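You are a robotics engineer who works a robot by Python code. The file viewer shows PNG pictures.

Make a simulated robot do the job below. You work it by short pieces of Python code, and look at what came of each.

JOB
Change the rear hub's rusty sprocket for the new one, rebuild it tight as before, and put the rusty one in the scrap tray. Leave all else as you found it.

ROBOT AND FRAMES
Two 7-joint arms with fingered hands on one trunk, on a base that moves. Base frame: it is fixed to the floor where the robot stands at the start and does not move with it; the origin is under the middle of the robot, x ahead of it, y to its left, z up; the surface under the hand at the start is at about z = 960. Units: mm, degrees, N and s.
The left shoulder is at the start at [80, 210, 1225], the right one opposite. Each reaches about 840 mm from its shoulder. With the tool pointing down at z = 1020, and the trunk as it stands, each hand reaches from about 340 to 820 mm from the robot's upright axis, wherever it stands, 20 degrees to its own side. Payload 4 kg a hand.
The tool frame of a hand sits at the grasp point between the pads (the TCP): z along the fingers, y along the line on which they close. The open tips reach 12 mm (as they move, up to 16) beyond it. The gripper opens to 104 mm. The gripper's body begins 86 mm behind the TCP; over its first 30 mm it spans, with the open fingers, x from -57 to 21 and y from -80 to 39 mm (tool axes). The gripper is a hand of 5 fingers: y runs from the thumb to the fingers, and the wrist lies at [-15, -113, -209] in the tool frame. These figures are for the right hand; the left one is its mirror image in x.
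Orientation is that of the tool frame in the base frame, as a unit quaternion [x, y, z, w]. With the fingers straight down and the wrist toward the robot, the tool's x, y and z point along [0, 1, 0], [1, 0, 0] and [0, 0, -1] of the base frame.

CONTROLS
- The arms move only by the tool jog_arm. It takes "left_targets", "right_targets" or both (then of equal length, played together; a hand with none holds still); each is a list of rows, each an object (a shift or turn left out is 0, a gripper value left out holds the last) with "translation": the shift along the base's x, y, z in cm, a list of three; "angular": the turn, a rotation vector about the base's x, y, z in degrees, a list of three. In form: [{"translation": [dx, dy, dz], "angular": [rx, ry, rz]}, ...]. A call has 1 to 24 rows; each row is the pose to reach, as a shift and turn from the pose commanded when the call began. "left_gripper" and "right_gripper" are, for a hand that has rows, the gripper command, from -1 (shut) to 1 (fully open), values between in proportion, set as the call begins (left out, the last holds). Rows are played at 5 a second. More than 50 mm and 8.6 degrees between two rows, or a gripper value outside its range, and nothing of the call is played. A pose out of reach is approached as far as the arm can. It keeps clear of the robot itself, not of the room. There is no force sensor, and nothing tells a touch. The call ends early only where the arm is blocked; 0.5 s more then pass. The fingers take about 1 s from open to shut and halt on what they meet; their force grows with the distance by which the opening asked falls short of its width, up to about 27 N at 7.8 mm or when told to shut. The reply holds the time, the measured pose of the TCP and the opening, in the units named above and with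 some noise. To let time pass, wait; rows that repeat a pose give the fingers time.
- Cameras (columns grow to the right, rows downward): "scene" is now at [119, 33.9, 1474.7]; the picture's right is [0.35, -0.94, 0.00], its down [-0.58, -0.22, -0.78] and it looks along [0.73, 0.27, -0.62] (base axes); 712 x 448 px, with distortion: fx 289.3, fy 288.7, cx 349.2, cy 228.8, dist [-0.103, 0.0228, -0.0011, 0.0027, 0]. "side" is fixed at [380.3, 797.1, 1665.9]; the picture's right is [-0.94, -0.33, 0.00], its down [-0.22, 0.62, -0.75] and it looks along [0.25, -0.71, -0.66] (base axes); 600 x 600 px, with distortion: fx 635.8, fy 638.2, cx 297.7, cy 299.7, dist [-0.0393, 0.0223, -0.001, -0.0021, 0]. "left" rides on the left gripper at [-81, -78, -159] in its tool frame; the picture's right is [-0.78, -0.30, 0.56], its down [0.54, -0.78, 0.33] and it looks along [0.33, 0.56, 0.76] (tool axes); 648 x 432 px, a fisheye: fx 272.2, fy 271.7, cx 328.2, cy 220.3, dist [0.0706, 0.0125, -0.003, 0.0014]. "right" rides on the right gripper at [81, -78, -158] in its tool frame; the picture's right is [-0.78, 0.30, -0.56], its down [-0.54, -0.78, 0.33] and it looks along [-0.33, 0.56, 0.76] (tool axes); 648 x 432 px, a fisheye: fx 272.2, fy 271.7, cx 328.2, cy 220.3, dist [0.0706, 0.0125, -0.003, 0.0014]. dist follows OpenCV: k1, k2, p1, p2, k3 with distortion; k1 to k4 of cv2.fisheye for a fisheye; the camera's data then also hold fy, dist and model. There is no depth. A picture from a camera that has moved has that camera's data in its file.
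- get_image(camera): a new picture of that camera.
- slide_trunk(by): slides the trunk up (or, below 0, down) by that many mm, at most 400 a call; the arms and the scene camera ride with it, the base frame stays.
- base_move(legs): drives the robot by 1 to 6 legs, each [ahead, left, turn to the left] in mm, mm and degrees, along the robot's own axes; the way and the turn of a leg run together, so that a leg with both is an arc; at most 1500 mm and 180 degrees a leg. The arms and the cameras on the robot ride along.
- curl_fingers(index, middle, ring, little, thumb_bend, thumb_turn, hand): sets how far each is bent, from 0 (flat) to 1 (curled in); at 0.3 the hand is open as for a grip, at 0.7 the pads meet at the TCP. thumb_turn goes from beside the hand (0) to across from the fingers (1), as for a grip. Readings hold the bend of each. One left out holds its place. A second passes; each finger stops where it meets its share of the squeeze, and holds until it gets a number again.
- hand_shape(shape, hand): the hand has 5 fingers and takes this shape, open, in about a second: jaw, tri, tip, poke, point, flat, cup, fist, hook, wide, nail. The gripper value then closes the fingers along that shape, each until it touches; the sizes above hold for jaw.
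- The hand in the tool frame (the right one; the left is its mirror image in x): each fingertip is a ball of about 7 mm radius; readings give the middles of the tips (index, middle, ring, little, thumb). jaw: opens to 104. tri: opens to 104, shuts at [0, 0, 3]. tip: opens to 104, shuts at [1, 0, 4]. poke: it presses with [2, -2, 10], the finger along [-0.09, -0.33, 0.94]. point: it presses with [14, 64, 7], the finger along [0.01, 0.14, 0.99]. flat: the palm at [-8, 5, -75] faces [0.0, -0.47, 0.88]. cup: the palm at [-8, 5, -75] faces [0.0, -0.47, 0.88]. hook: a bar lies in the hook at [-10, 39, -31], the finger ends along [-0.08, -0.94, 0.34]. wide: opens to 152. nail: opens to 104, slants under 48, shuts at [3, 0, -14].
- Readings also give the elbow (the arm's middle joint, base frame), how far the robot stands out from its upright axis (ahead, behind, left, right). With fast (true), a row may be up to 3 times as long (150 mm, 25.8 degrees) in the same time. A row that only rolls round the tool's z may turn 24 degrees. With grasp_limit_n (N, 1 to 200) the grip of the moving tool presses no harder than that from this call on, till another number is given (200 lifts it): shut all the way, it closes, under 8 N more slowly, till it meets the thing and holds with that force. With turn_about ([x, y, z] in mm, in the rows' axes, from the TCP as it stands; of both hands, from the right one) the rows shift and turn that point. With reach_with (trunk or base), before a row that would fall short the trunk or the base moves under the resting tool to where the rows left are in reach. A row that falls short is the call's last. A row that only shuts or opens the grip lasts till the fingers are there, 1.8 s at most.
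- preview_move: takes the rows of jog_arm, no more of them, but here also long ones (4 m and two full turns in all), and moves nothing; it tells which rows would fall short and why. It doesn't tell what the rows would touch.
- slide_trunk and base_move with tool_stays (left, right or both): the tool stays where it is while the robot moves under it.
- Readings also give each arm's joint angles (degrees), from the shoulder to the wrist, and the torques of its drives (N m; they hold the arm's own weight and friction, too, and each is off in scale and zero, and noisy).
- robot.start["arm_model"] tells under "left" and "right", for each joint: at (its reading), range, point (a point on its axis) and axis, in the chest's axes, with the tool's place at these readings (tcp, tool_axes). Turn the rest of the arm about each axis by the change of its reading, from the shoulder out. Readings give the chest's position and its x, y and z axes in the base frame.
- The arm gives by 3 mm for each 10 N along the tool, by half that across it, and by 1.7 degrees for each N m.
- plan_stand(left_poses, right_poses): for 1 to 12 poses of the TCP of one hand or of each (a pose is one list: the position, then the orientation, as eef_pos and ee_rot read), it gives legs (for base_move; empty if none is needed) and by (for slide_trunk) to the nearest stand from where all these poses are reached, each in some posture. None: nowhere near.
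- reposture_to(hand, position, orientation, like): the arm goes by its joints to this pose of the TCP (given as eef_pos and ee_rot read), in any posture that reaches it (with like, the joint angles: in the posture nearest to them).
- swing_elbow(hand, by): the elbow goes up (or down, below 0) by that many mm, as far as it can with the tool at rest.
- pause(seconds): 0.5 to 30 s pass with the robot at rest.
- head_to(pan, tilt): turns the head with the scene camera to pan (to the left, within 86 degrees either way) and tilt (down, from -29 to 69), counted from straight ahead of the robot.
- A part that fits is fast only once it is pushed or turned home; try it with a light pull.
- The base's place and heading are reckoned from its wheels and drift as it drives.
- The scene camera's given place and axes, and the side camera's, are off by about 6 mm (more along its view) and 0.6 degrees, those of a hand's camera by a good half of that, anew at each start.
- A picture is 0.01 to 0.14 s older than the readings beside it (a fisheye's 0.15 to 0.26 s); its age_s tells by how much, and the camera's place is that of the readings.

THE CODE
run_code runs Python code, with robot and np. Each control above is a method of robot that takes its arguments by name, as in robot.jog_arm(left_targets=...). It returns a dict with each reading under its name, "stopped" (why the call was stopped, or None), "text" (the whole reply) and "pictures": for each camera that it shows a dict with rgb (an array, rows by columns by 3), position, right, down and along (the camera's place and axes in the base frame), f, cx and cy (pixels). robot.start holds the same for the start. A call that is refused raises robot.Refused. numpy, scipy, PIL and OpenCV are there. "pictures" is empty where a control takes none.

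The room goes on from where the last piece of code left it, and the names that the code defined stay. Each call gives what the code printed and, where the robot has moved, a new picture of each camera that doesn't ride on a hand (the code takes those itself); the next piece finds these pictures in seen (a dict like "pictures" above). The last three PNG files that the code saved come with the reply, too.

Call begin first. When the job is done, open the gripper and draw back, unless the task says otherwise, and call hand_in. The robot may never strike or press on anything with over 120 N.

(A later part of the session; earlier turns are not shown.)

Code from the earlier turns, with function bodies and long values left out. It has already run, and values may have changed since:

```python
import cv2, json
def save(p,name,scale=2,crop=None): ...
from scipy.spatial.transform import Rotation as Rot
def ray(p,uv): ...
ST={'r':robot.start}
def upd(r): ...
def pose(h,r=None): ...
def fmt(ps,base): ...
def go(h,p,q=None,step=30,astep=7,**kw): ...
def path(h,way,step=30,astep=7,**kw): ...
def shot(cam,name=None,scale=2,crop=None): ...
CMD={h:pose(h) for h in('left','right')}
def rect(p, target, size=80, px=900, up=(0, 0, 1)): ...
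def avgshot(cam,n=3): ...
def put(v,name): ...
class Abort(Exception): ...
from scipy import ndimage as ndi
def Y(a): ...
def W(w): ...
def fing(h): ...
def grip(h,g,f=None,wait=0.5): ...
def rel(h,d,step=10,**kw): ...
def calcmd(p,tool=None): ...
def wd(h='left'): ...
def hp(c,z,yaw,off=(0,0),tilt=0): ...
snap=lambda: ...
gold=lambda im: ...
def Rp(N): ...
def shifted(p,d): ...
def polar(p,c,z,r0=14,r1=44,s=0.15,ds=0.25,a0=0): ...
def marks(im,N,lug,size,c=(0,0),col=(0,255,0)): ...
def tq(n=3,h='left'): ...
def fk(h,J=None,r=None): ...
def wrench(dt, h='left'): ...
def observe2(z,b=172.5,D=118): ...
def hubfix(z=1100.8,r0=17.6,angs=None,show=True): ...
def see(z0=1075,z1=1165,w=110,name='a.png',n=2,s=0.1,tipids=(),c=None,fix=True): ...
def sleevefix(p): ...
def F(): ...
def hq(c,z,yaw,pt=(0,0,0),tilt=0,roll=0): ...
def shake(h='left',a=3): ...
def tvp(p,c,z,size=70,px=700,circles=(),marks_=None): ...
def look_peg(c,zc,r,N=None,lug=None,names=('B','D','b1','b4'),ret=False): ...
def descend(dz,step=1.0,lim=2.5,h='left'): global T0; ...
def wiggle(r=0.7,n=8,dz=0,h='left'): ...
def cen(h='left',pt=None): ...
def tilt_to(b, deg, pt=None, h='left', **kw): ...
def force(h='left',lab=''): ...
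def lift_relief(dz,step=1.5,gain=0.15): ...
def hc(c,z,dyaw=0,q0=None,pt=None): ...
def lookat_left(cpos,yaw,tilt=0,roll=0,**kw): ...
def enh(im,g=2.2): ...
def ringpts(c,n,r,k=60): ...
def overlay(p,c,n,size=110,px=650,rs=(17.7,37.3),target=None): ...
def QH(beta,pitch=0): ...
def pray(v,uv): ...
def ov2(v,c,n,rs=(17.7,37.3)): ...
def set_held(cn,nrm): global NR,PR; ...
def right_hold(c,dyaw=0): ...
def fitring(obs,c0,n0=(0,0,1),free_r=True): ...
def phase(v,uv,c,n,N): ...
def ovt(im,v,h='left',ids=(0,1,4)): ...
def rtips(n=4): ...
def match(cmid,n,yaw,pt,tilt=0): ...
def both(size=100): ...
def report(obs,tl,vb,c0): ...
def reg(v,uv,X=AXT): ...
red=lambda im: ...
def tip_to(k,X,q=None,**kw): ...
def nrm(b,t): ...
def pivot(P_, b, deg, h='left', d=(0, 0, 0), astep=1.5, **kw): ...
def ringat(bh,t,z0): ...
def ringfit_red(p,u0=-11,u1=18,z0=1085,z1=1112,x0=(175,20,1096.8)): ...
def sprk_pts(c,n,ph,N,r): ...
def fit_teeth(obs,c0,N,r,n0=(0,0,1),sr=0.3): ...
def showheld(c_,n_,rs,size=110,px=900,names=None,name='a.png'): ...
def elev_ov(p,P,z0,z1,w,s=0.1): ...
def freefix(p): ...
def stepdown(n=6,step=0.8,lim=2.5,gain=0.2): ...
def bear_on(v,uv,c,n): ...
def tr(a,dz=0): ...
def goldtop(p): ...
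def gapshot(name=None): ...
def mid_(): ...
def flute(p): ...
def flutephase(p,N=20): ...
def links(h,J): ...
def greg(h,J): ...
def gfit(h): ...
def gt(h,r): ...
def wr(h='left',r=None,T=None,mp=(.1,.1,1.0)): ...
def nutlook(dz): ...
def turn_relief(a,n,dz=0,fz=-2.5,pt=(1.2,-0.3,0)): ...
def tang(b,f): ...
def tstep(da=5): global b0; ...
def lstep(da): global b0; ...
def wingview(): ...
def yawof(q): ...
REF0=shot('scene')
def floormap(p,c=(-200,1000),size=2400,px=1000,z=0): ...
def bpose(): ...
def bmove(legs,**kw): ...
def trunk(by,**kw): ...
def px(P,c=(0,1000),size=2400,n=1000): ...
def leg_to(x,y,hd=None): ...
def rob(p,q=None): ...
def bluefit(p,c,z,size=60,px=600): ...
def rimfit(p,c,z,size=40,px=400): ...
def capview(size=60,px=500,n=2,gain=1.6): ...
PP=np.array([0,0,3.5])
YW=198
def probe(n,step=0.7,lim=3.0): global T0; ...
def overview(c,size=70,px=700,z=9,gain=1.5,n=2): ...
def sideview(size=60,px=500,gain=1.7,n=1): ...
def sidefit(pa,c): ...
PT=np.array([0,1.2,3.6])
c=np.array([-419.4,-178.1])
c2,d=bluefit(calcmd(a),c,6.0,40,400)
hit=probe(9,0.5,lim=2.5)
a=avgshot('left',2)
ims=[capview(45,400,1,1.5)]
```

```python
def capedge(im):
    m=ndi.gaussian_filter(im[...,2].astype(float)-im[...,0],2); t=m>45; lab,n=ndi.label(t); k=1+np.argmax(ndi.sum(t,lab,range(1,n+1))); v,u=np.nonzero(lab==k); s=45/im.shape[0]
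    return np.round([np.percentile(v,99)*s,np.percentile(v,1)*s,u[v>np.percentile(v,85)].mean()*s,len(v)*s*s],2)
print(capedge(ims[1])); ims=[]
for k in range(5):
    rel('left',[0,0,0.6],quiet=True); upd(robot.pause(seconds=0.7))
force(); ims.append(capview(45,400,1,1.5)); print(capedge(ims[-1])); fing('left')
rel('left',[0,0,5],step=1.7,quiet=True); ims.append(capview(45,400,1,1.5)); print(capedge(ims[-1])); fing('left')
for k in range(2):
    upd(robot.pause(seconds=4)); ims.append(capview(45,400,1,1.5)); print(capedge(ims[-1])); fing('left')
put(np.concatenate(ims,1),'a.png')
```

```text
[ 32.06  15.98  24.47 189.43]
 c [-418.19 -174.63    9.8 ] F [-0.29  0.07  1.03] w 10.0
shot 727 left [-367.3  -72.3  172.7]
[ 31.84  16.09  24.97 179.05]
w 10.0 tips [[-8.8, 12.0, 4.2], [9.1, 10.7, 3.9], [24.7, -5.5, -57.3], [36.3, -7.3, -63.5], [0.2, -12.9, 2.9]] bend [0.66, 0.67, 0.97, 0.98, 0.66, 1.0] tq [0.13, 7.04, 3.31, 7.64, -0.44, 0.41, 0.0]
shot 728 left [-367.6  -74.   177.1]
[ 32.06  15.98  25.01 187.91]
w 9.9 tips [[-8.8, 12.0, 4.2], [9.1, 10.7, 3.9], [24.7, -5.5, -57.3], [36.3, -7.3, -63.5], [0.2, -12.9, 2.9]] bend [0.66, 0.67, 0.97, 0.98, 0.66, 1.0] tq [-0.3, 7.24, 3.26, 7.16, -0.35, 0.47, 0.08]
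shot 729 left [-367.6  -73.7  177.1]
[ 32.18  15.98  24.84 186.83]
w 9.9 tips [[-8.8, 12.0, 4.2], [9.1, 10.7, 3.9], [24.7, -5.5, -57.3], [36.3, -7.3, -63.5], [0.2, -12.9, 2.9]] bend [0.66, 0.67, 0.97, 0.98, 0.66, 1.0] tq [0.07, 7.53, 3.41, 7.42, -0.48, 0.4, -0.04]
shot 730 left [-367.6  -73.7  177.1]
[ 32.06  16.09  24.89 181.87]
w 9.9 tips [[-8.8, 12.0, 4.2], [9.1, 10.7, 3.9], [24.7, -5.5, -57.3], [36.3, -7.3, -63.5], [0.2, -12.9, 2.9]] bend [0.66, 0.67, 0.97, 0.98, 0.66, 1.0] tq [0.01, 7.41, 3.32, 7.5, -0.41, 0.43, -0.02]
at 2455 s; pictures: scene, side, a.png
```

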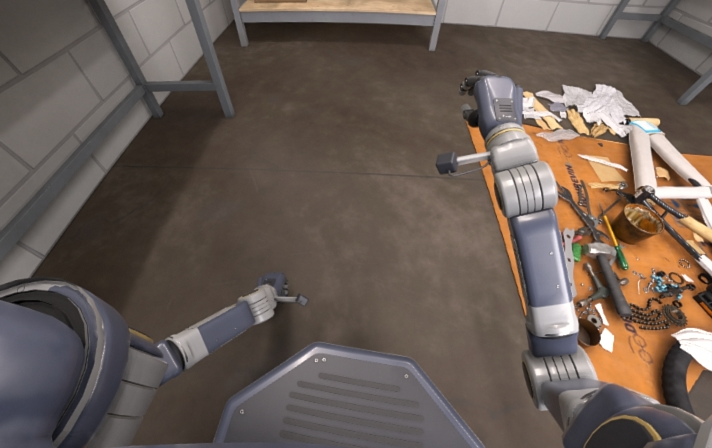

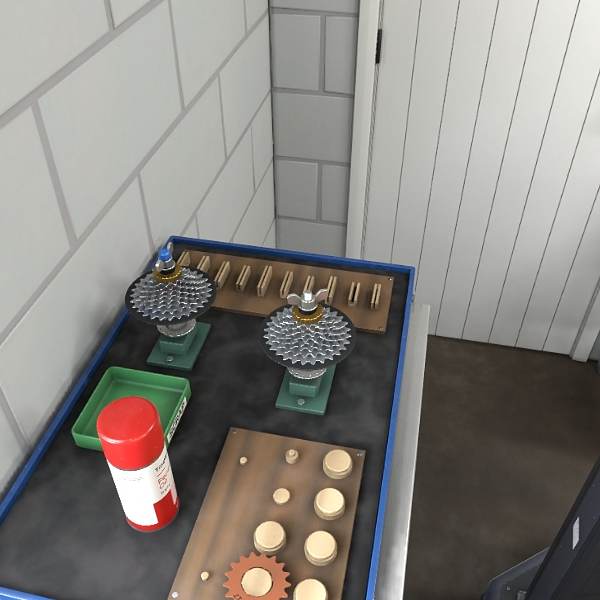

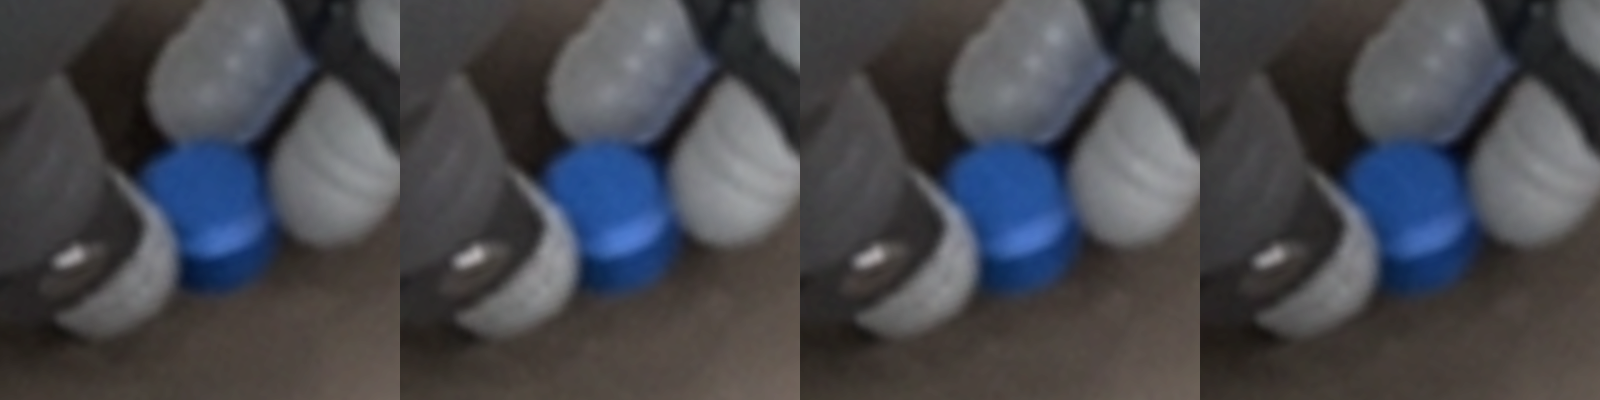

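```python
ims=[]
rel('left',[0,0,8],step=4,quiet=True)
for k in range(4):
    rel('left',[-30,0,0],step=15,quiet=True); rel('left',[30,0,0],step=15,quiet=True); upd(robot.pause(seconds=14)); ims.append(capview(45,400,3,1.5)); print(ST['r']['t'],capedge(ims[-1]),wd())
put(np.concatenate(ims,1),'a.png'); fing('left')
```

```text
shot 731 left [-367.6  -71.8  185. ]
2471.8 [ 32.29  15.98  24.88 192.67] 9.9
shot 732 left [-366.1  -71.1  186.6]
2487.3 [ 32.29  15.86  24.86 192.13] 9.9
shot 733 left [-366.   -73.2  185.3]
2502.8 [ 32.29  15.98  24.71 194.03] 9.9
shot 734 left [-367.7  -71.   185.9]
2518.3 [ 32.24  15.86  24.77 192.96] 9.9
w 9.9 tips [[-8.8, 12.0, 4.2], [9.1, 10.7, 3.9], [24.7, -5.5, -57.3], [36.3, -7.3, -63.5], [0.2, -12.9, 2.9]] bend [0.66, 0.67, 0.97, 0.98, 0.66, 1.0] tq [0.15, 6.84, 3.36, 7.69, -0.47, 0.48, -0.02]
at 2518 s; pictures: scene, side, a.png
```

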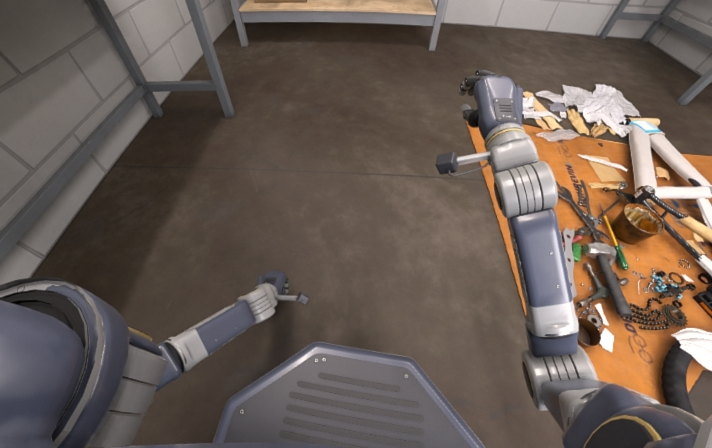

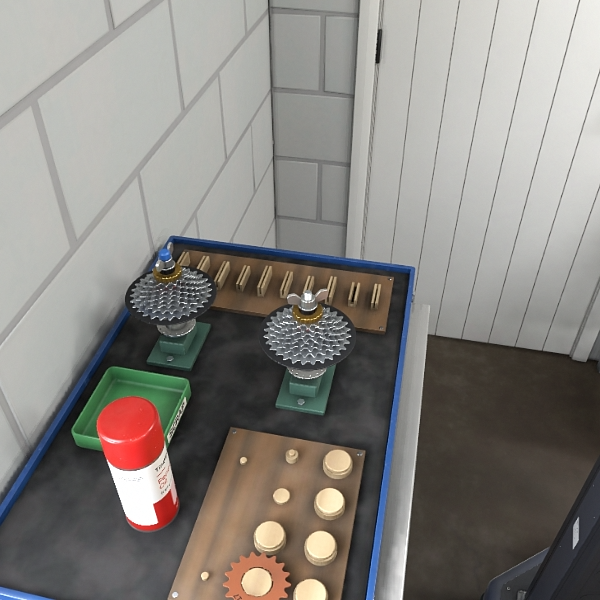

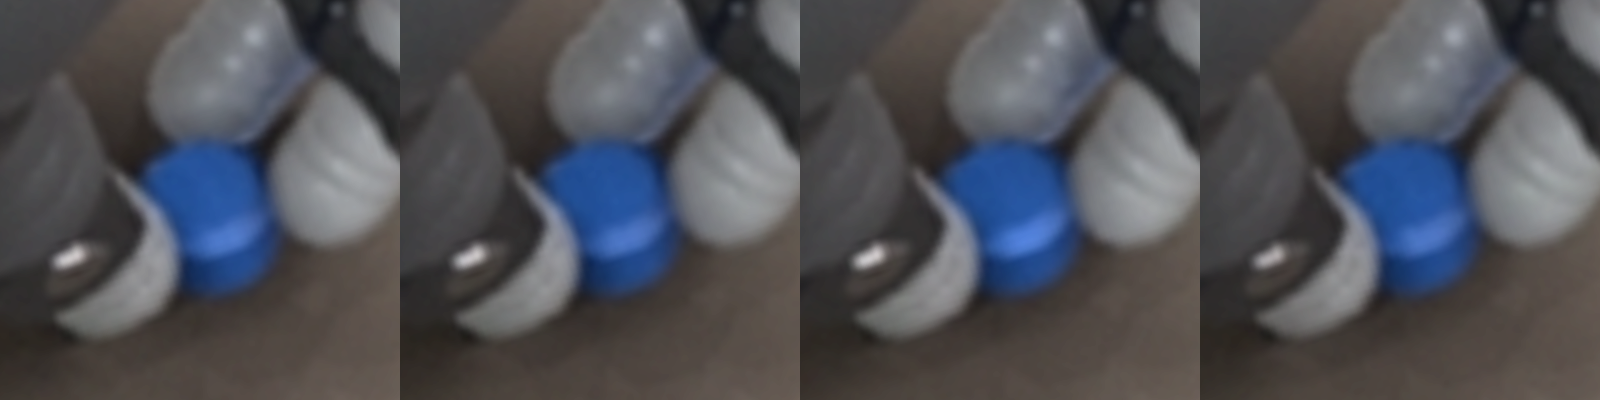

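```python
def capok(lab=''):
    im=capview(45,400,1,1.2); e=capedge(im); print(lab,e,wd())
    if abs(e[0]-32.2)>1.5 or wd()<6: put(im,'a.png'); raise Abort('cap moved')
    return im
hd=bpose()[2]
path('left',[(CMD['left'][0]+[0,0,60],Y(YW)),rob([450,270,300],Y(0))],step=22); ims=[capok()]
path('left',[rob([450,270,600],Y(0))],step=25); ims.append(capok())
trunk(370); trunk(370); ims.append(capok()); print(ST['r']['stands out'],ST['r']['left_elbow'],ST['r']['right_elbow'],CMD['left'][0],CMD['right'][0])
put(np.concatenate(ims,1),'a.png')
```

```text
left t 2521.3 pos [-450.8 -185.4  300.6] err [ 0.02 -0.47  0.6 ] aerr [ 0.08 -0.08  0.01] w 10.3 J [79.6, 66.9, -106.6, 113.5, 35.6, -57.6, 47.7] stopped None
shot 735 left [-380.5  -97.2  458.3]
 [ 32.4   16.42  24.56 176.23] 10.3
left t 2524.7 pos [-451.5 -187.3  597. ] err [-0.68 -2.47 -3.  ] aerr [ 0.08 -0.08  0.01] w 10.3 J [72.0, 102.1, -57.8, 108.6, 88.1, -87.7, 40.4] stopped None
shot 736 left [-381.8  -98.1  757.1]
 [ 32.62  16.42  24.48 181.69] 10.3
trunk [-384.0, 456.0] None  err [-2.78 -2.47 -3.3 ] [ 1.1  -0.5   1.57]
trunk [-754.0, 86.0] None  err [-2.68 -1.77 -4.3 ] [-0.1  -2.    0.17]
shot 737 left [-383.1  -98.  1495.3]
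 [ 32.85  16.76  24.41 176.07] 10.7
[664.0, 270.0, 562.0, 371.0] [-141.0, -384.5, 1426.6] [-265.5, 412.3, 1129.0] [-450.82 -184.83 1340.  ] [-676.5   196.8  1315.43]
at 2535 s; pictures: scene, side, a.png
```

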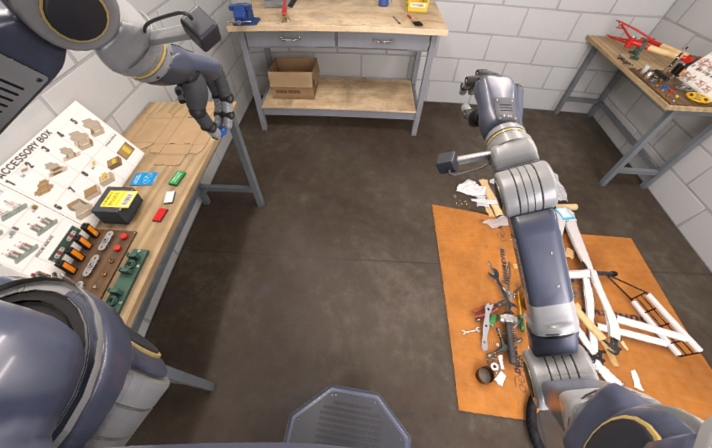

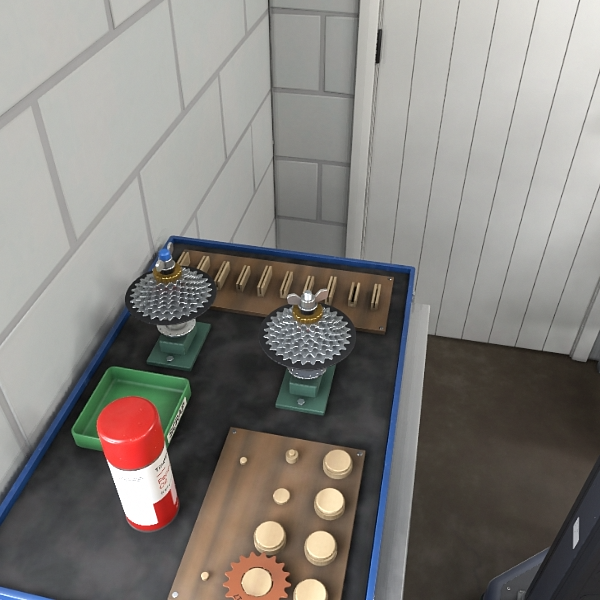

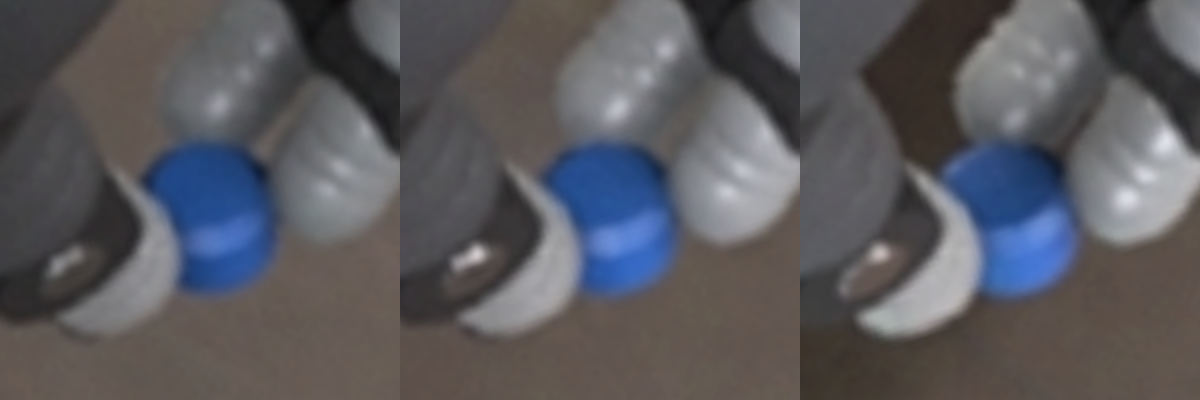

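```python
upd(robot.head_to(pan=20.7,tilt=38.3))
bmove([[0,0,-92.5],[0,0,-92.5]]); ims=[capok()]
a=shot('scene')
put(np.concatenate([a['rgb'],REF0['rgb']],1),'b.png'); put(ims[0],'a.png')
```

```text
base [-28.1 123.   -1.4] stopped None  out [664.0, 270.0, 562.0, 371.0] err [ 0.95  5.67 -2.4 ] [2.02 7.9  1.17]
shot 738 left [ 349.   307.1 1496. ]
 [35.26 29.54  0.45  8.33] 0.0
Traceback (most recent call last):
  File "code356", line 2, in <module>
    bmove([[0,0,-92.5],[0,0,-92.5]]); ims=[capok()]
                                           ~~~~~^^
  File "code355", line 3, in capok
    if abs(e[0]-32.2)>1.5 or wd()<6: put(im,'a.png'); raise Abort('cap moved')
                                                      ^^^^^^^^^^^^^^^^^^^^^^^^
Abort: cap moved
at 2544 s; pictures: scene, side, a.png
```

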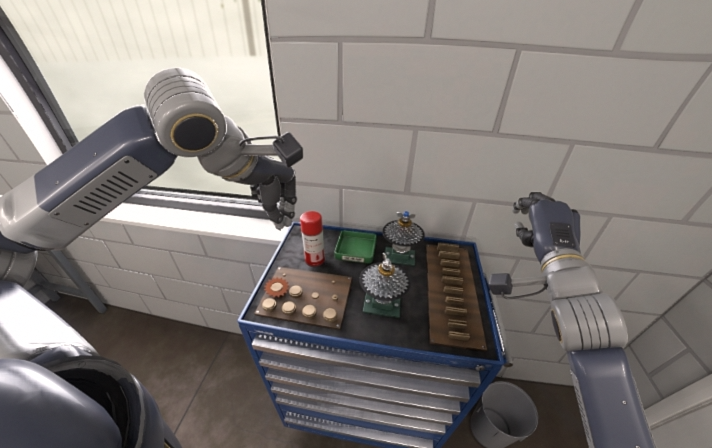

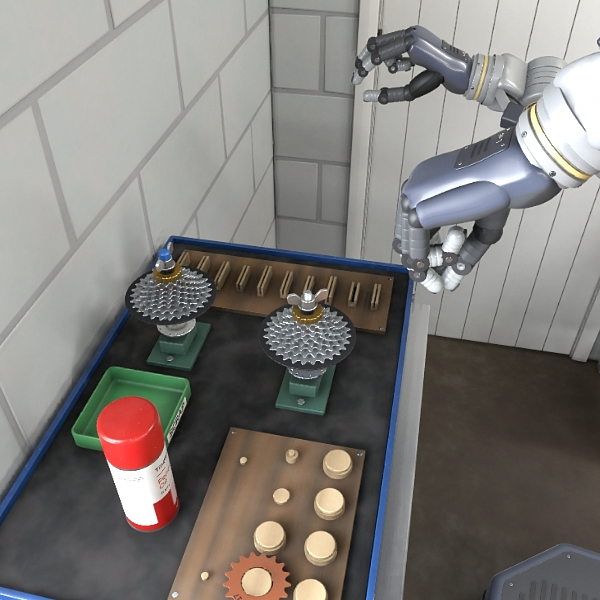

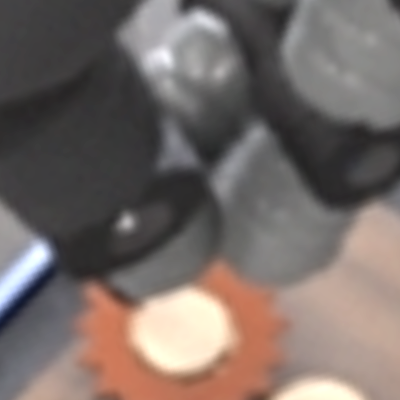

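```python
def bluespots(p,thr=18):
    im=p['rgb'].astype(float); m=im[...,2]-np.maximum(im[...,0],im[...,1]); t=(m>thr)&(im[...,2]>1.35*im[...,0])
    lab,n=ndi.label(t); out=[]
    for k in range(1,n+1):
        v,u=np.nonzero(lab==k)
        if len(v)>60: continue
        d=ray(p,(u.mean(),v.mean()))[0]
        if d[2]>-0.15: continue
        X=p['position']+d*(6-p['position'][2])/d[2]; out.append((len(v),round(m[v,u].max()),round(u.mean()),round(v.mean()),np.round(X[:2]).tolist()))
    return out
a=avgshot('left',3); save(a,'a.png',2)
upd(robot.head_to(pan=20,tilt=66)); b=avgshot('scene',2); save(b,'b.png',2)
print(bluespots(a))
```

```text
shot 739 left [ 349.   307.1 1496. ]
shot 740 scene [  64.8  144.6 1589.3]
[(55, 65, 390, 76, [2304.0, -82.0]), (1, 19, 602, 154, [756.0, -669.0]), (8, 35, 293, 199, [1831.0, 1169.0])]
at 2545 s; pictures: scene, side, a.png, b.png
```

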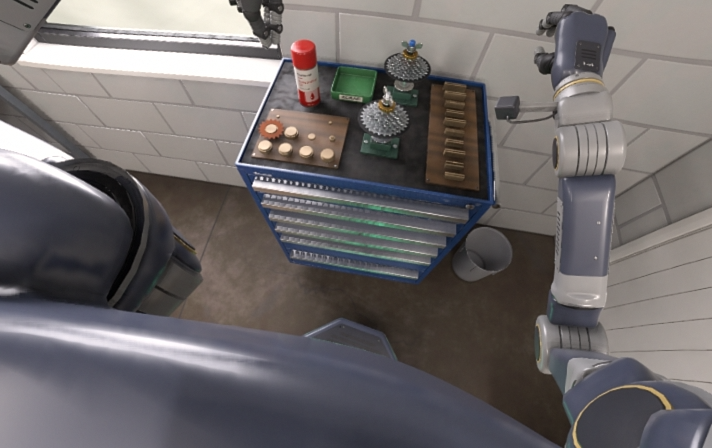

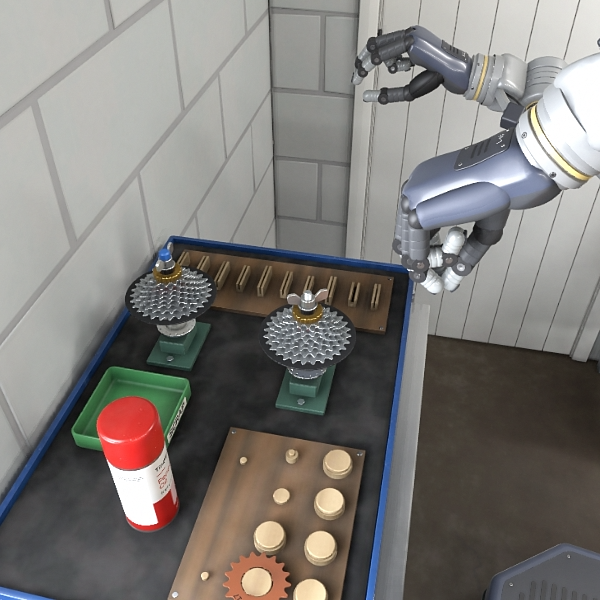

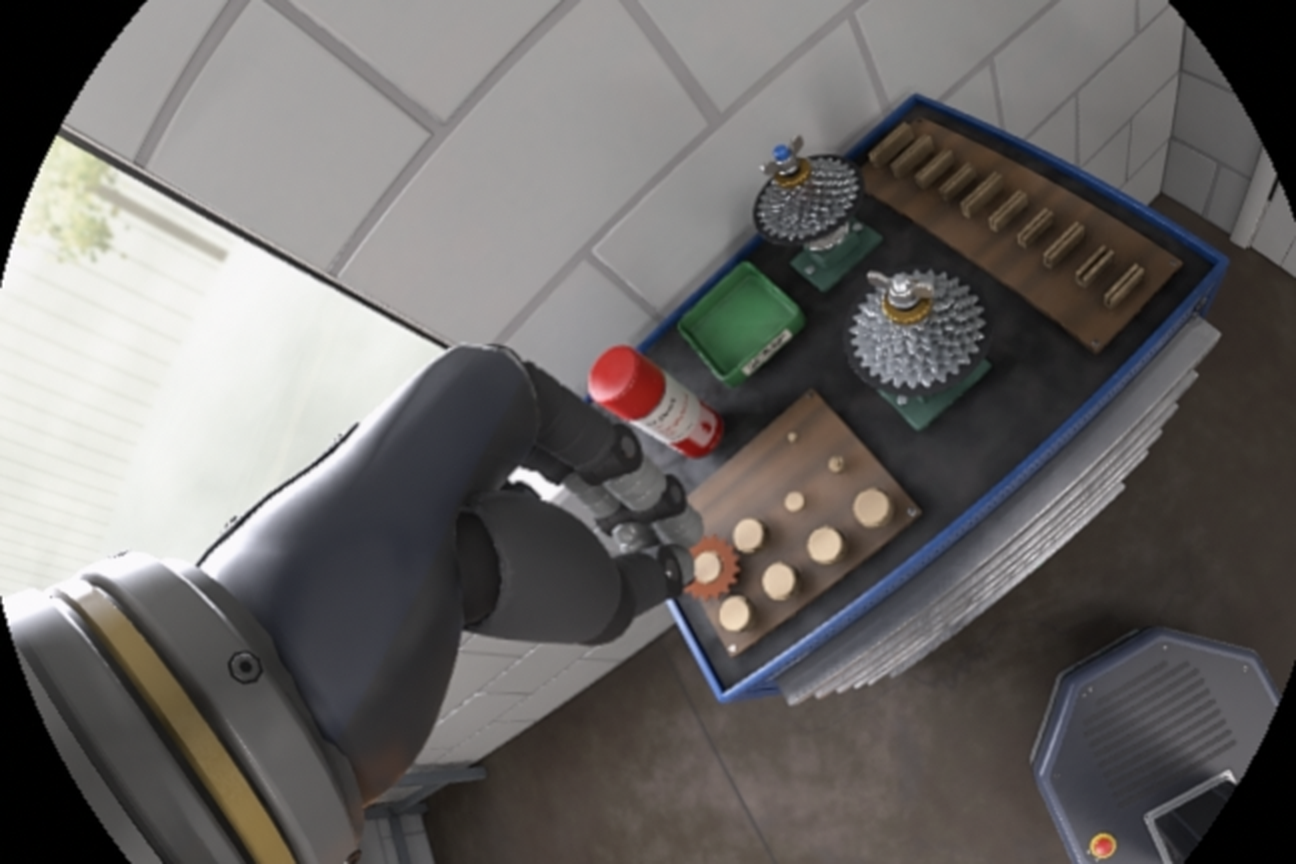

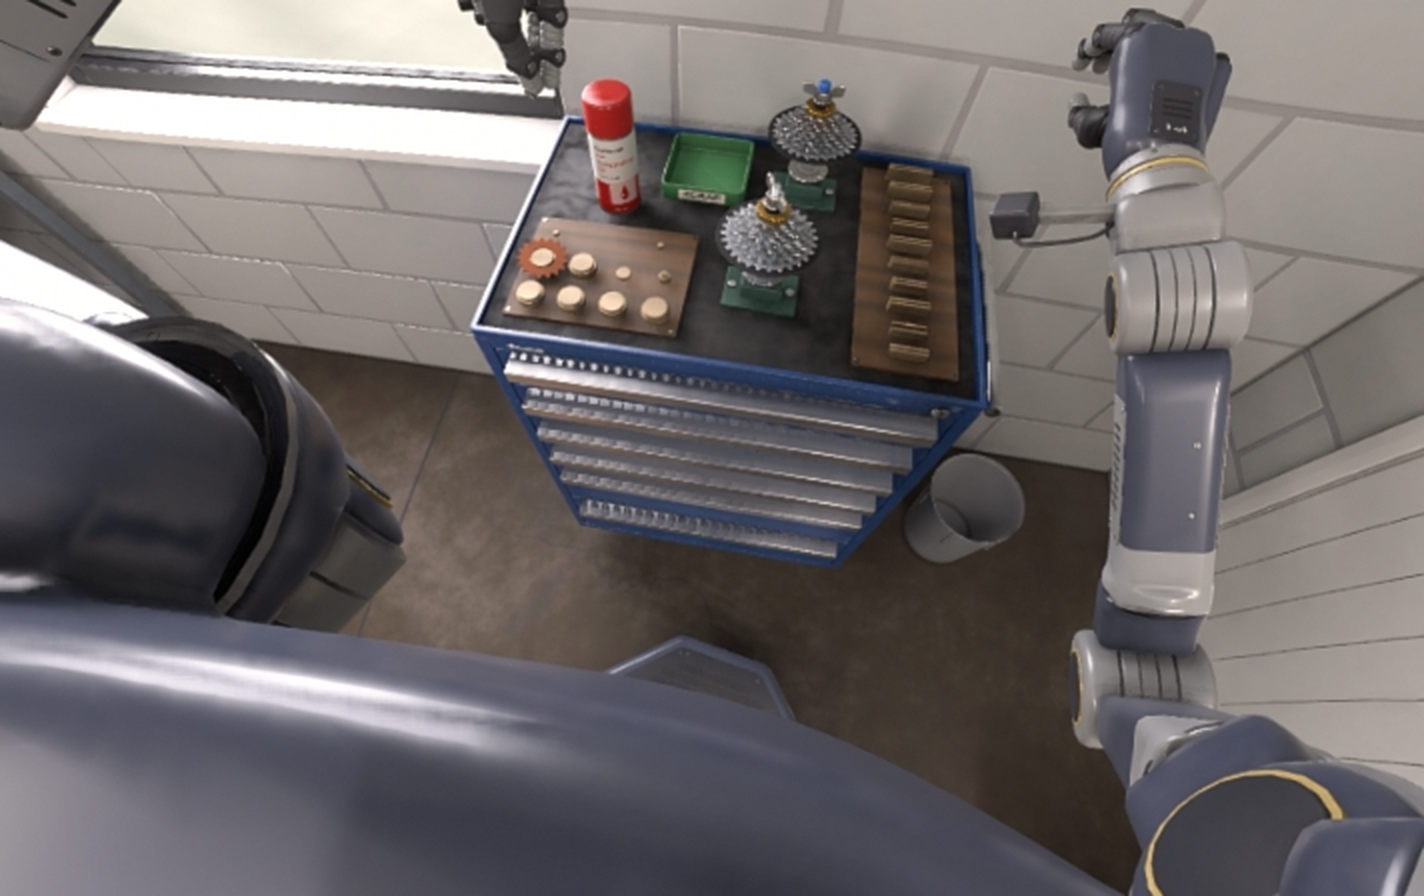

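```python
upd(robot.head_to(pan=0,tilt=52)); SR=[]
bmove([[0,0,90]]); a=avgshot('scene',3); SR.append(a); save(a,'a.png',2); print(bluespots(a,12))
bmove([[0,0,85]]); b=avgshot('scene',3); SR.append(b); save(b,'b.png',2); print(bluespots(b,12))
```

```text
base [-25.1 124.   90.2] stopped None  out [664.0, 270.0, 563.0, 370.0] err [-6.01  0.38 -2.1 ] [-8.07  0.22  1.57]
shot 741 scene [ -29.3  236.5 1606.5]
[(1, 21, 324, 59, [-400.0, 4439.0]), (6, 59, 341, 76, [-152.0, 3907.0]), (5, 48, 294, 80, [-727.0, 3805.0]), (32, 31, 114, 240, [-1753.0, 1367.0]), (2, 20, 106, 246, [-1793.0, 1309.0]), (8, 26, 102, 248, [-1811.0, 1292.0]), (5, 19, 641, 253, [2048.0, 1268.0]), (10, 20, 634, 254, [1984.0, 1256.0]), (4, 17, 628, 256, [1924.0, 1244.0]), (4, 19, 622, 257, [1880.0, 1236.0]), (3, 17, 618, 258, [1840.0, 1228.0]), (2, 15, 614, 259, [1800.0, 1220.0]), (3, 16, 608, 260, [1753.0, 1213.0]), (4, 15, 604, 261, [1714.0, 1205.0]), (3, 15, 599, 262, [1675.0, 1198.0]), (4, 16, 594, 263, [1630.0, 1190.0]), (5, 16, 589, 264, [1592.0, 1183.0]), (4, 15, 584, 265, [1554.0, 1176.0]), (4, 13, 580, 266, [1513.0, 1168.0]), (2, 14, 574, 267, [1465.0, 1161.0]), (4, 14, 570, 268, [1433.0, 1154.0]), (4, 16, 564, 269, [1393.0, 1147.0]), (4, 15, 560, 270, [1354.0, 1140.0]), (4, 16, 554, 271, [1315.0, 1133.0]), (5, 16, 550, 272, [1280.0, 1126.0]), (2, 15, 544, 273, [1238.0, 1119.0]), (3, 17, 539, 274, [1197.0, 1113.0]), (8, 19, 534, 275, [1160.0, 1103.0]), (10, 45, 268, 409, [-424.0, 359.0]), (1, 14, 527, 410, [848.0, 345.0]), (1, 13, 539, 437, [869.0, 228.0]), (1, 13, 540, 439, [871.0, 219.0]), (1, 13, 541, 441, [874.0, 211.0]), (6, 15, 542, 444, [877.0, 199.0]), (1, 15, 544, 447, [879.0, 187.0])]
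base [-26.6 125.1 177.4] stopped None  out [664.0, 270.0, 563.0, 370.0] err [ 0.51 -6.4  -3.2 ] [-1.59 -9.03  0.07]
shot 742 scene [-139.5  127.2 1606.5]
[(1, 22, 112, 52, [-5196.0, -3560.0]), (15, 31, 146, 62, [-4636.0, -2715.0]), (9, 46, 530, 64, [-4237.0, 2861.0]), (6, 41, 390, 380, [-396.0, 349.0])]
at 2555 s; pictures: scene, side, a.png, b.png
```

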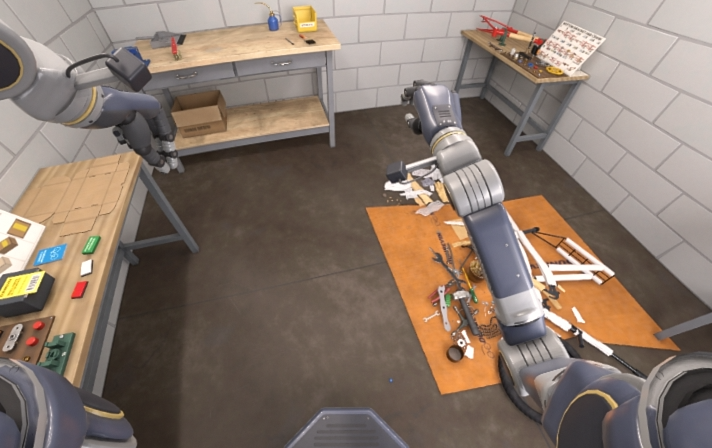

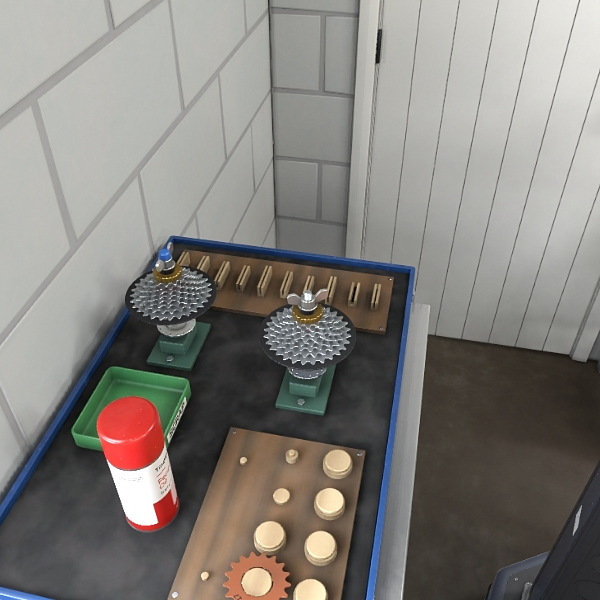

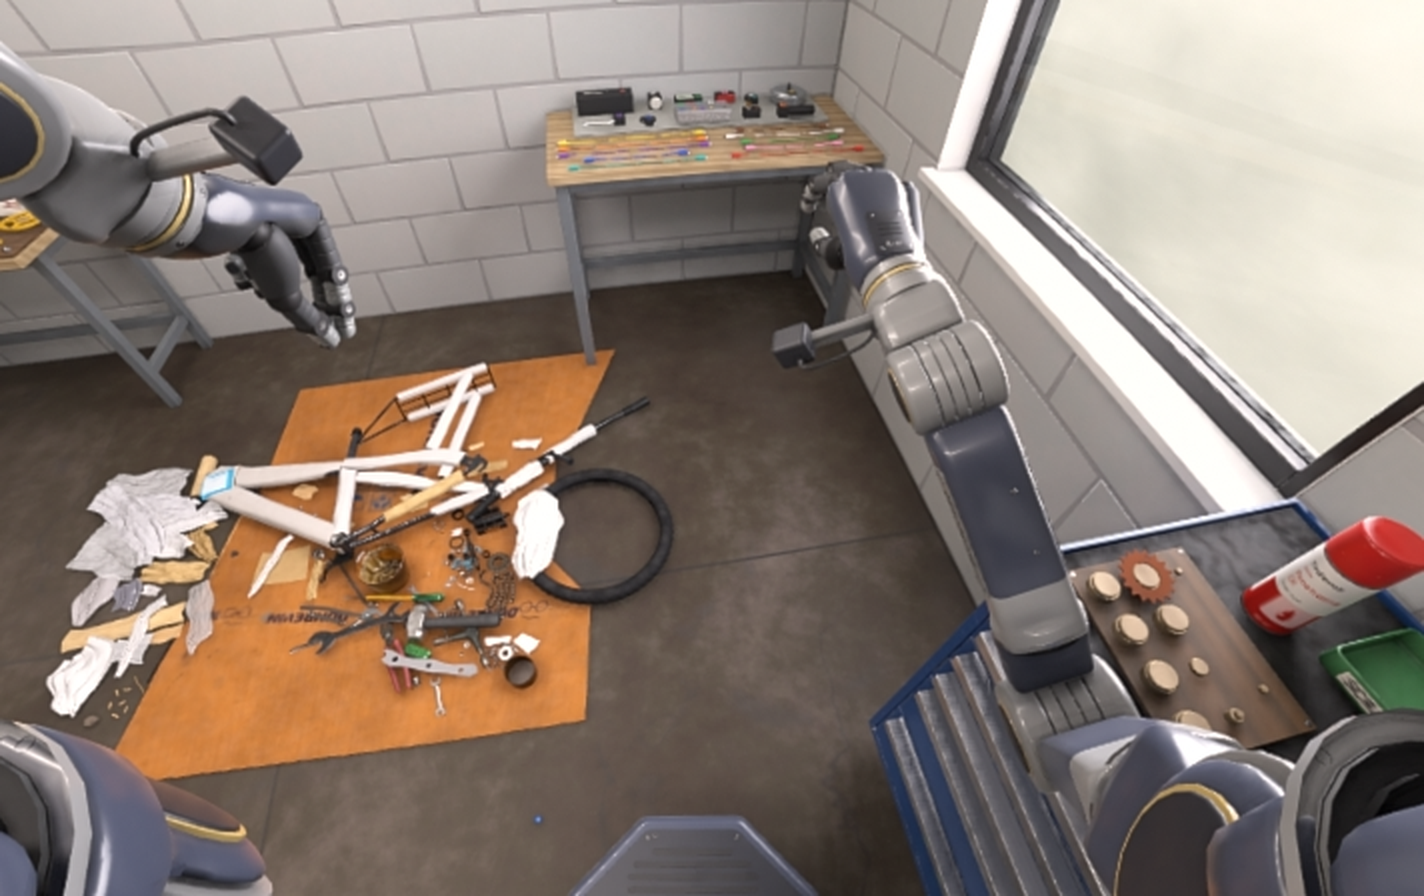

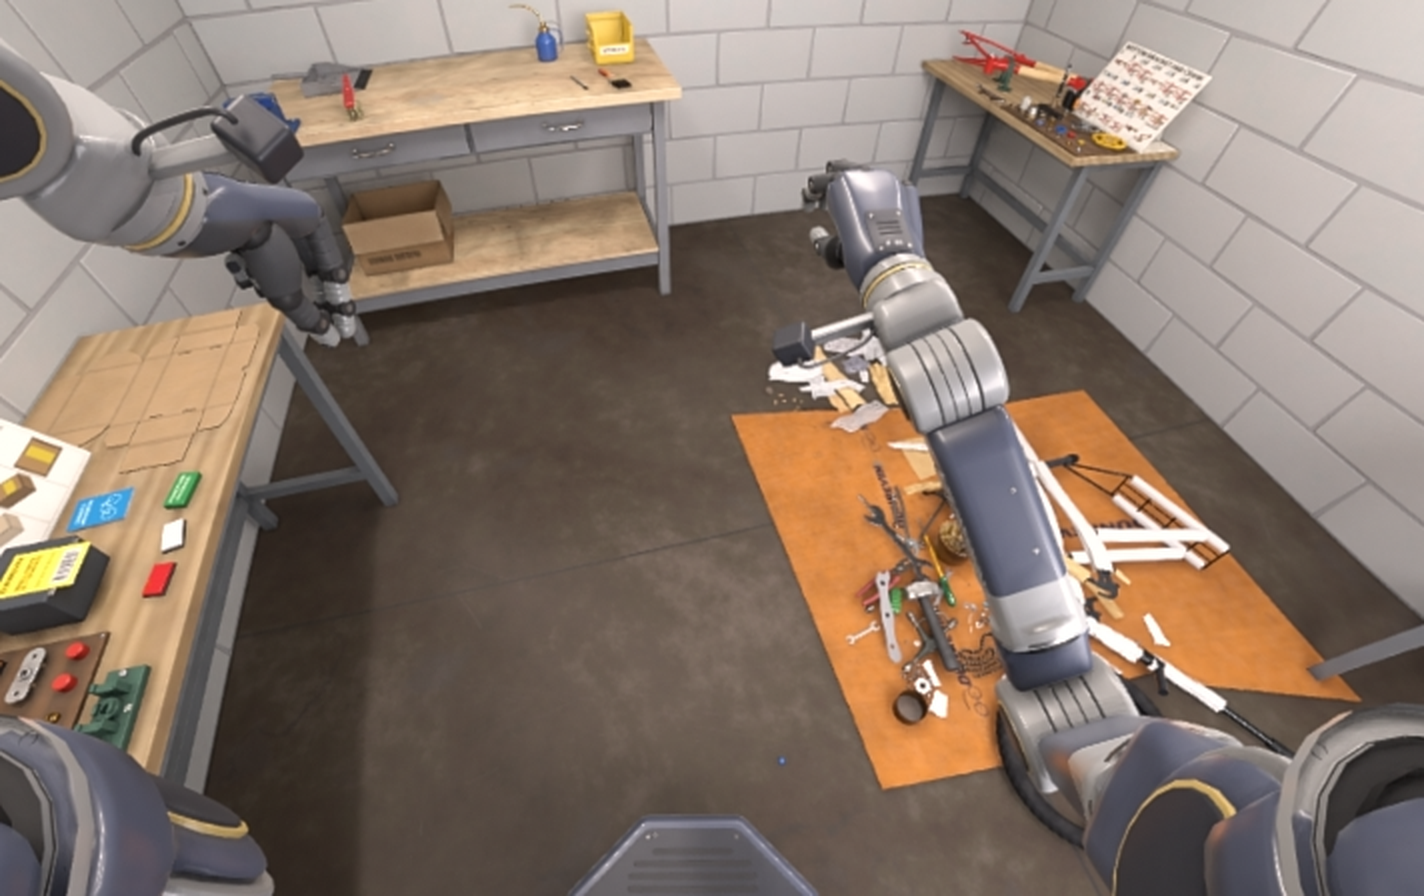

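```python
bmove([[0,0,-66]]); bmove([leg_to(-25,45)]); upd(robot.head_to(pan=15,tilt=65))
a=avgshot('scene',2); sp=[s for s in bluespots(a,20) if np.hypot(s[4][0]+405,s[4][1]-352)<150]; print(sp)
im=floormap(a,c=(-100,300),size=1600); cv2.circle(im,px(bpose(),c=(-100,300),size=1600),int(290/1.6),(0,255,0),1)
for P in (ST['r']['right_elbow'],CMD['right'][0],ST['r']['left_elbow']): cv2.circle(im,px(P,c=(-100,300),size=1600),int(80/1.6),(255,0,0),1)
put(im,'a.png')
```

```text
base [-30.1 125.6 110. ] stopped None  out [664.0, 270.0, 562.0, 371.0] err [-1.45 -3.75 -2.8 ] [-2.77 -3.73  0.27]
base [-22.   45.4 110.3] stopped None  out [661.0, 270.0, 564.0, 370.0] err [-4.62 -4.82 -0.6 ] [-3.38 -6.03  3.77]
shot 743 scene [ -71.1  127.8 1590.4]
[(3, 35, 321, 287, [-416.0, 349.0])]
at 2561 s; pictures: scene, side, a.png
```

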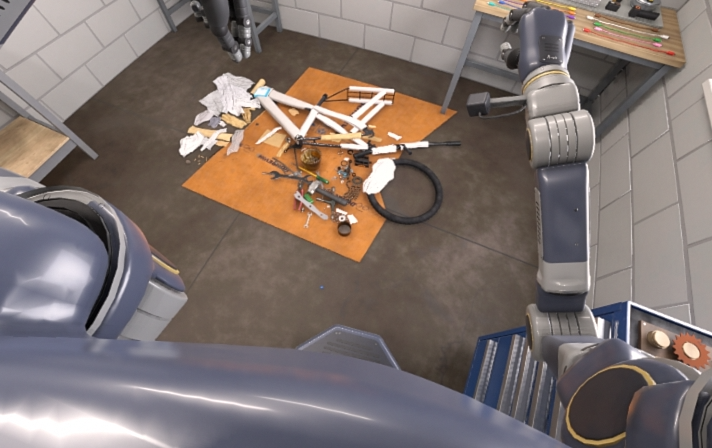

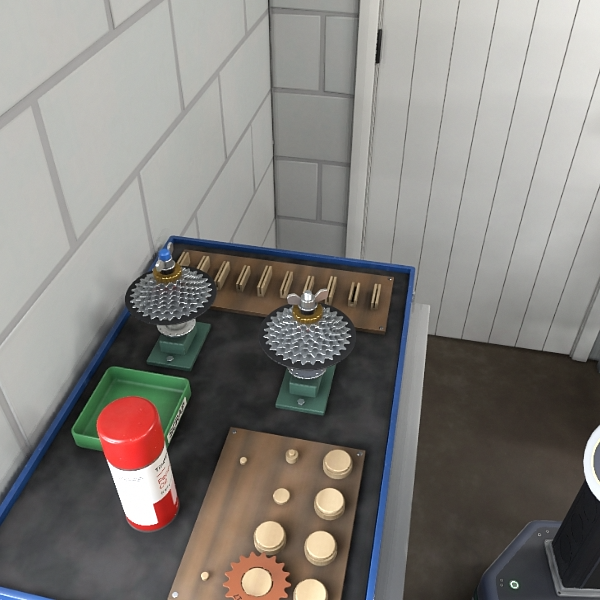

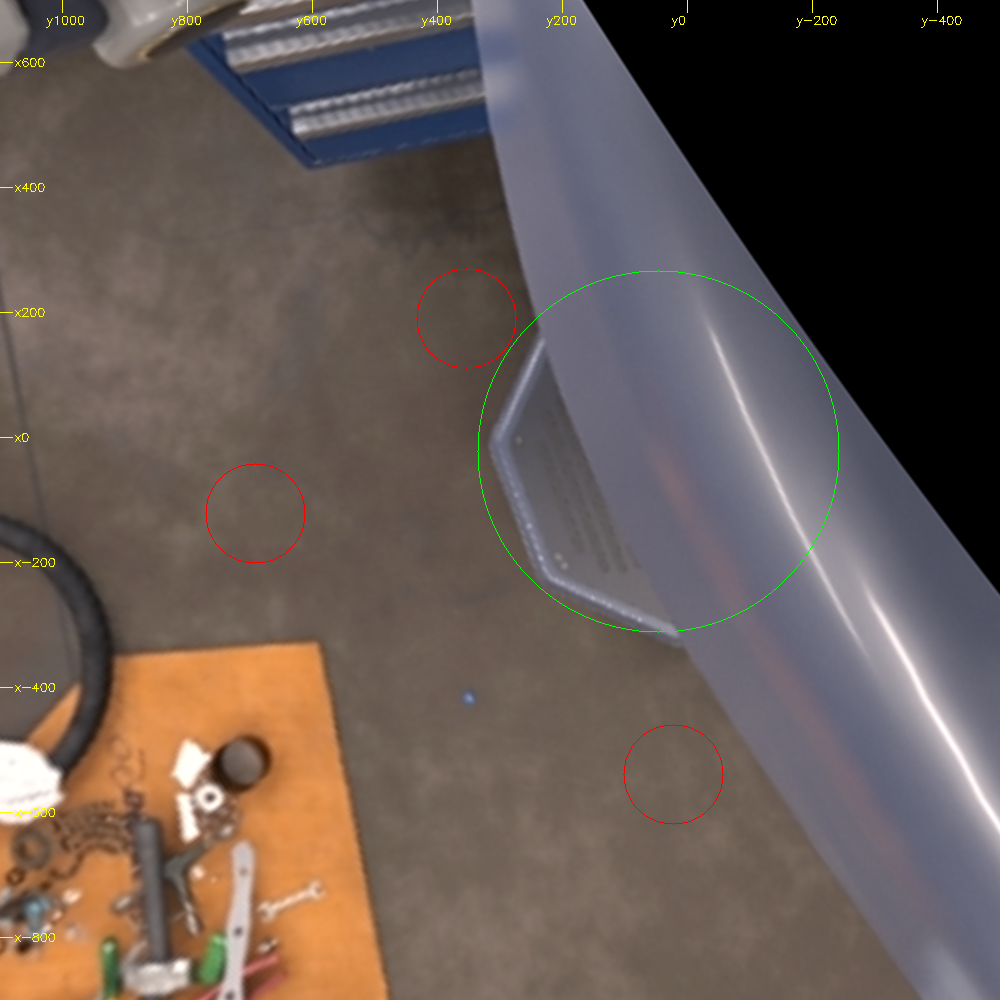

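```python
trunk(-370); trunk(-370)
def resync():
    for h in ('left','right'):
        ps=[pose(h,upd(robot.pause(seconds=0.5))) for i in range(3)]
        CMD[h]=(np.mean([p[0] for p in ps],0),Rot.concatenate([p[1] for p in ps]).mean())
resync(); grip('left',W(32),3)
YW=bpose()[2]+13; XD=Y(YW).apply([1,0,0])[:2]; YD=Y(YW).apply([0,1,0])[:2]; c=np.array([-416,349.])
path('left',[hq(c,300,YW,PP),hq(c,90,YW,PP)],step=25); upd(robot.pause(seconds=0.5))
a=avgshot('left',3); pa=calcmd(a); c,d=bluefit(pa,c,6,100,600); print(c,d)
put(np.clip(np.concatenate([tvp(pa,c,8,50,600),rect(pa,np.r_[c,6],50,600)['rgb']],1)*1.5,0,255).astype(np.uint8),'a.png')
```

```text
trunk [-382.0, 458.0] None  err [-3.42 -1.52 -2.3 ] [-3.58 -2.63  2.87]
trunk [-12.0, 828.0] None  err [-2.32 -1.12 -3.1 ] [-3.48 -3.73  2.27]
w 31.3 tips [[-9.0, 23.2, 3.9], [8.0, 23.4, 4.3], [25.6, -7.0, -55.3], [36.0, -8.5, -61.6], [-0.6, -24.6, 3.2]] bend [0.58, 0.58, 0.95, 0.96, 0.58, 1.0] tq [-0.13, 14.65, 6.64, -2.21, -0.66, 0.85, 0.0]
left t 2581.7 pos [-414.   347.9   96.6] err [ 2.  -1.1  3.1] aerr [0.   0.   0.15] w 31.3 J [80.6, 45.4, -130.0, 88.4, -3.9, -45.0, 78.4] stopped None
shot 744 left [-304.3  326.6  254. ]
[-407.92  380.66] 15.020351985690766
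at 2582 s; pictures: scene, side, a.png
```

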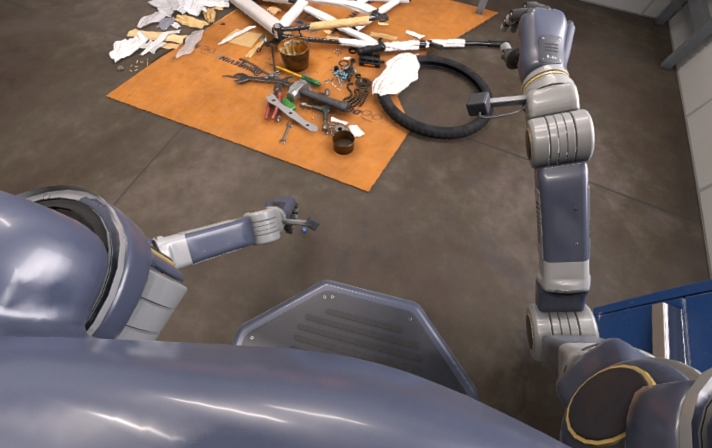

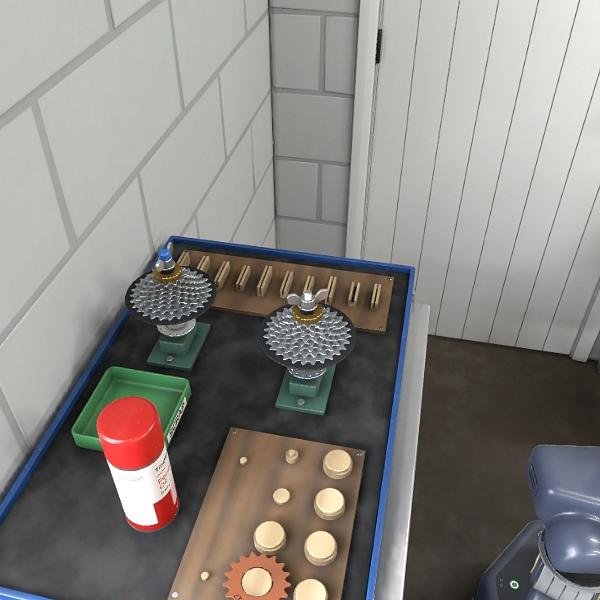

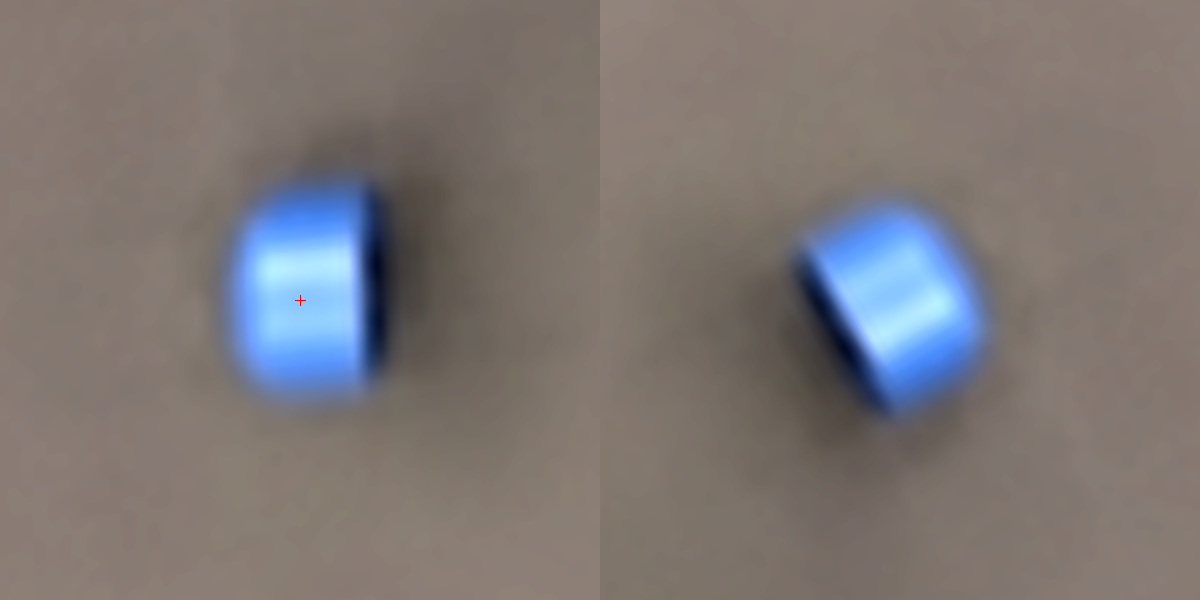

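```python
CAPP=c.copy(); WP=rob([418,258,0])[0][:2]; print(WP,YW)
for yw,ro in ((180,-38),(180,-20),(180,0),(170,-38)):
    way=[hq(c,70,150,PP),hq(c,70,yw,PP,roll=ro),hq(c,5,yw,PP,roll=ro),hq(c,25,yw,PP,roll=ro),hq(c,25,YW+10,PP,roll=0),hq(WP,25,YW,PP,roll=25),hq(WP,5,YW,PP,roll=50)]
    print(yw,ro,robot.preview_move(left_targets=fmt(way,CMD['left']))['text'].split('\n')[0][:220])
```

```text
[-408.47  349.  ] 123.2
180 -38 every row is in reach
180 -20 every row is in reach
180 0 every row is in reach
170 -38 every row is in reach
at 2582 s; pictures: scene, side
```

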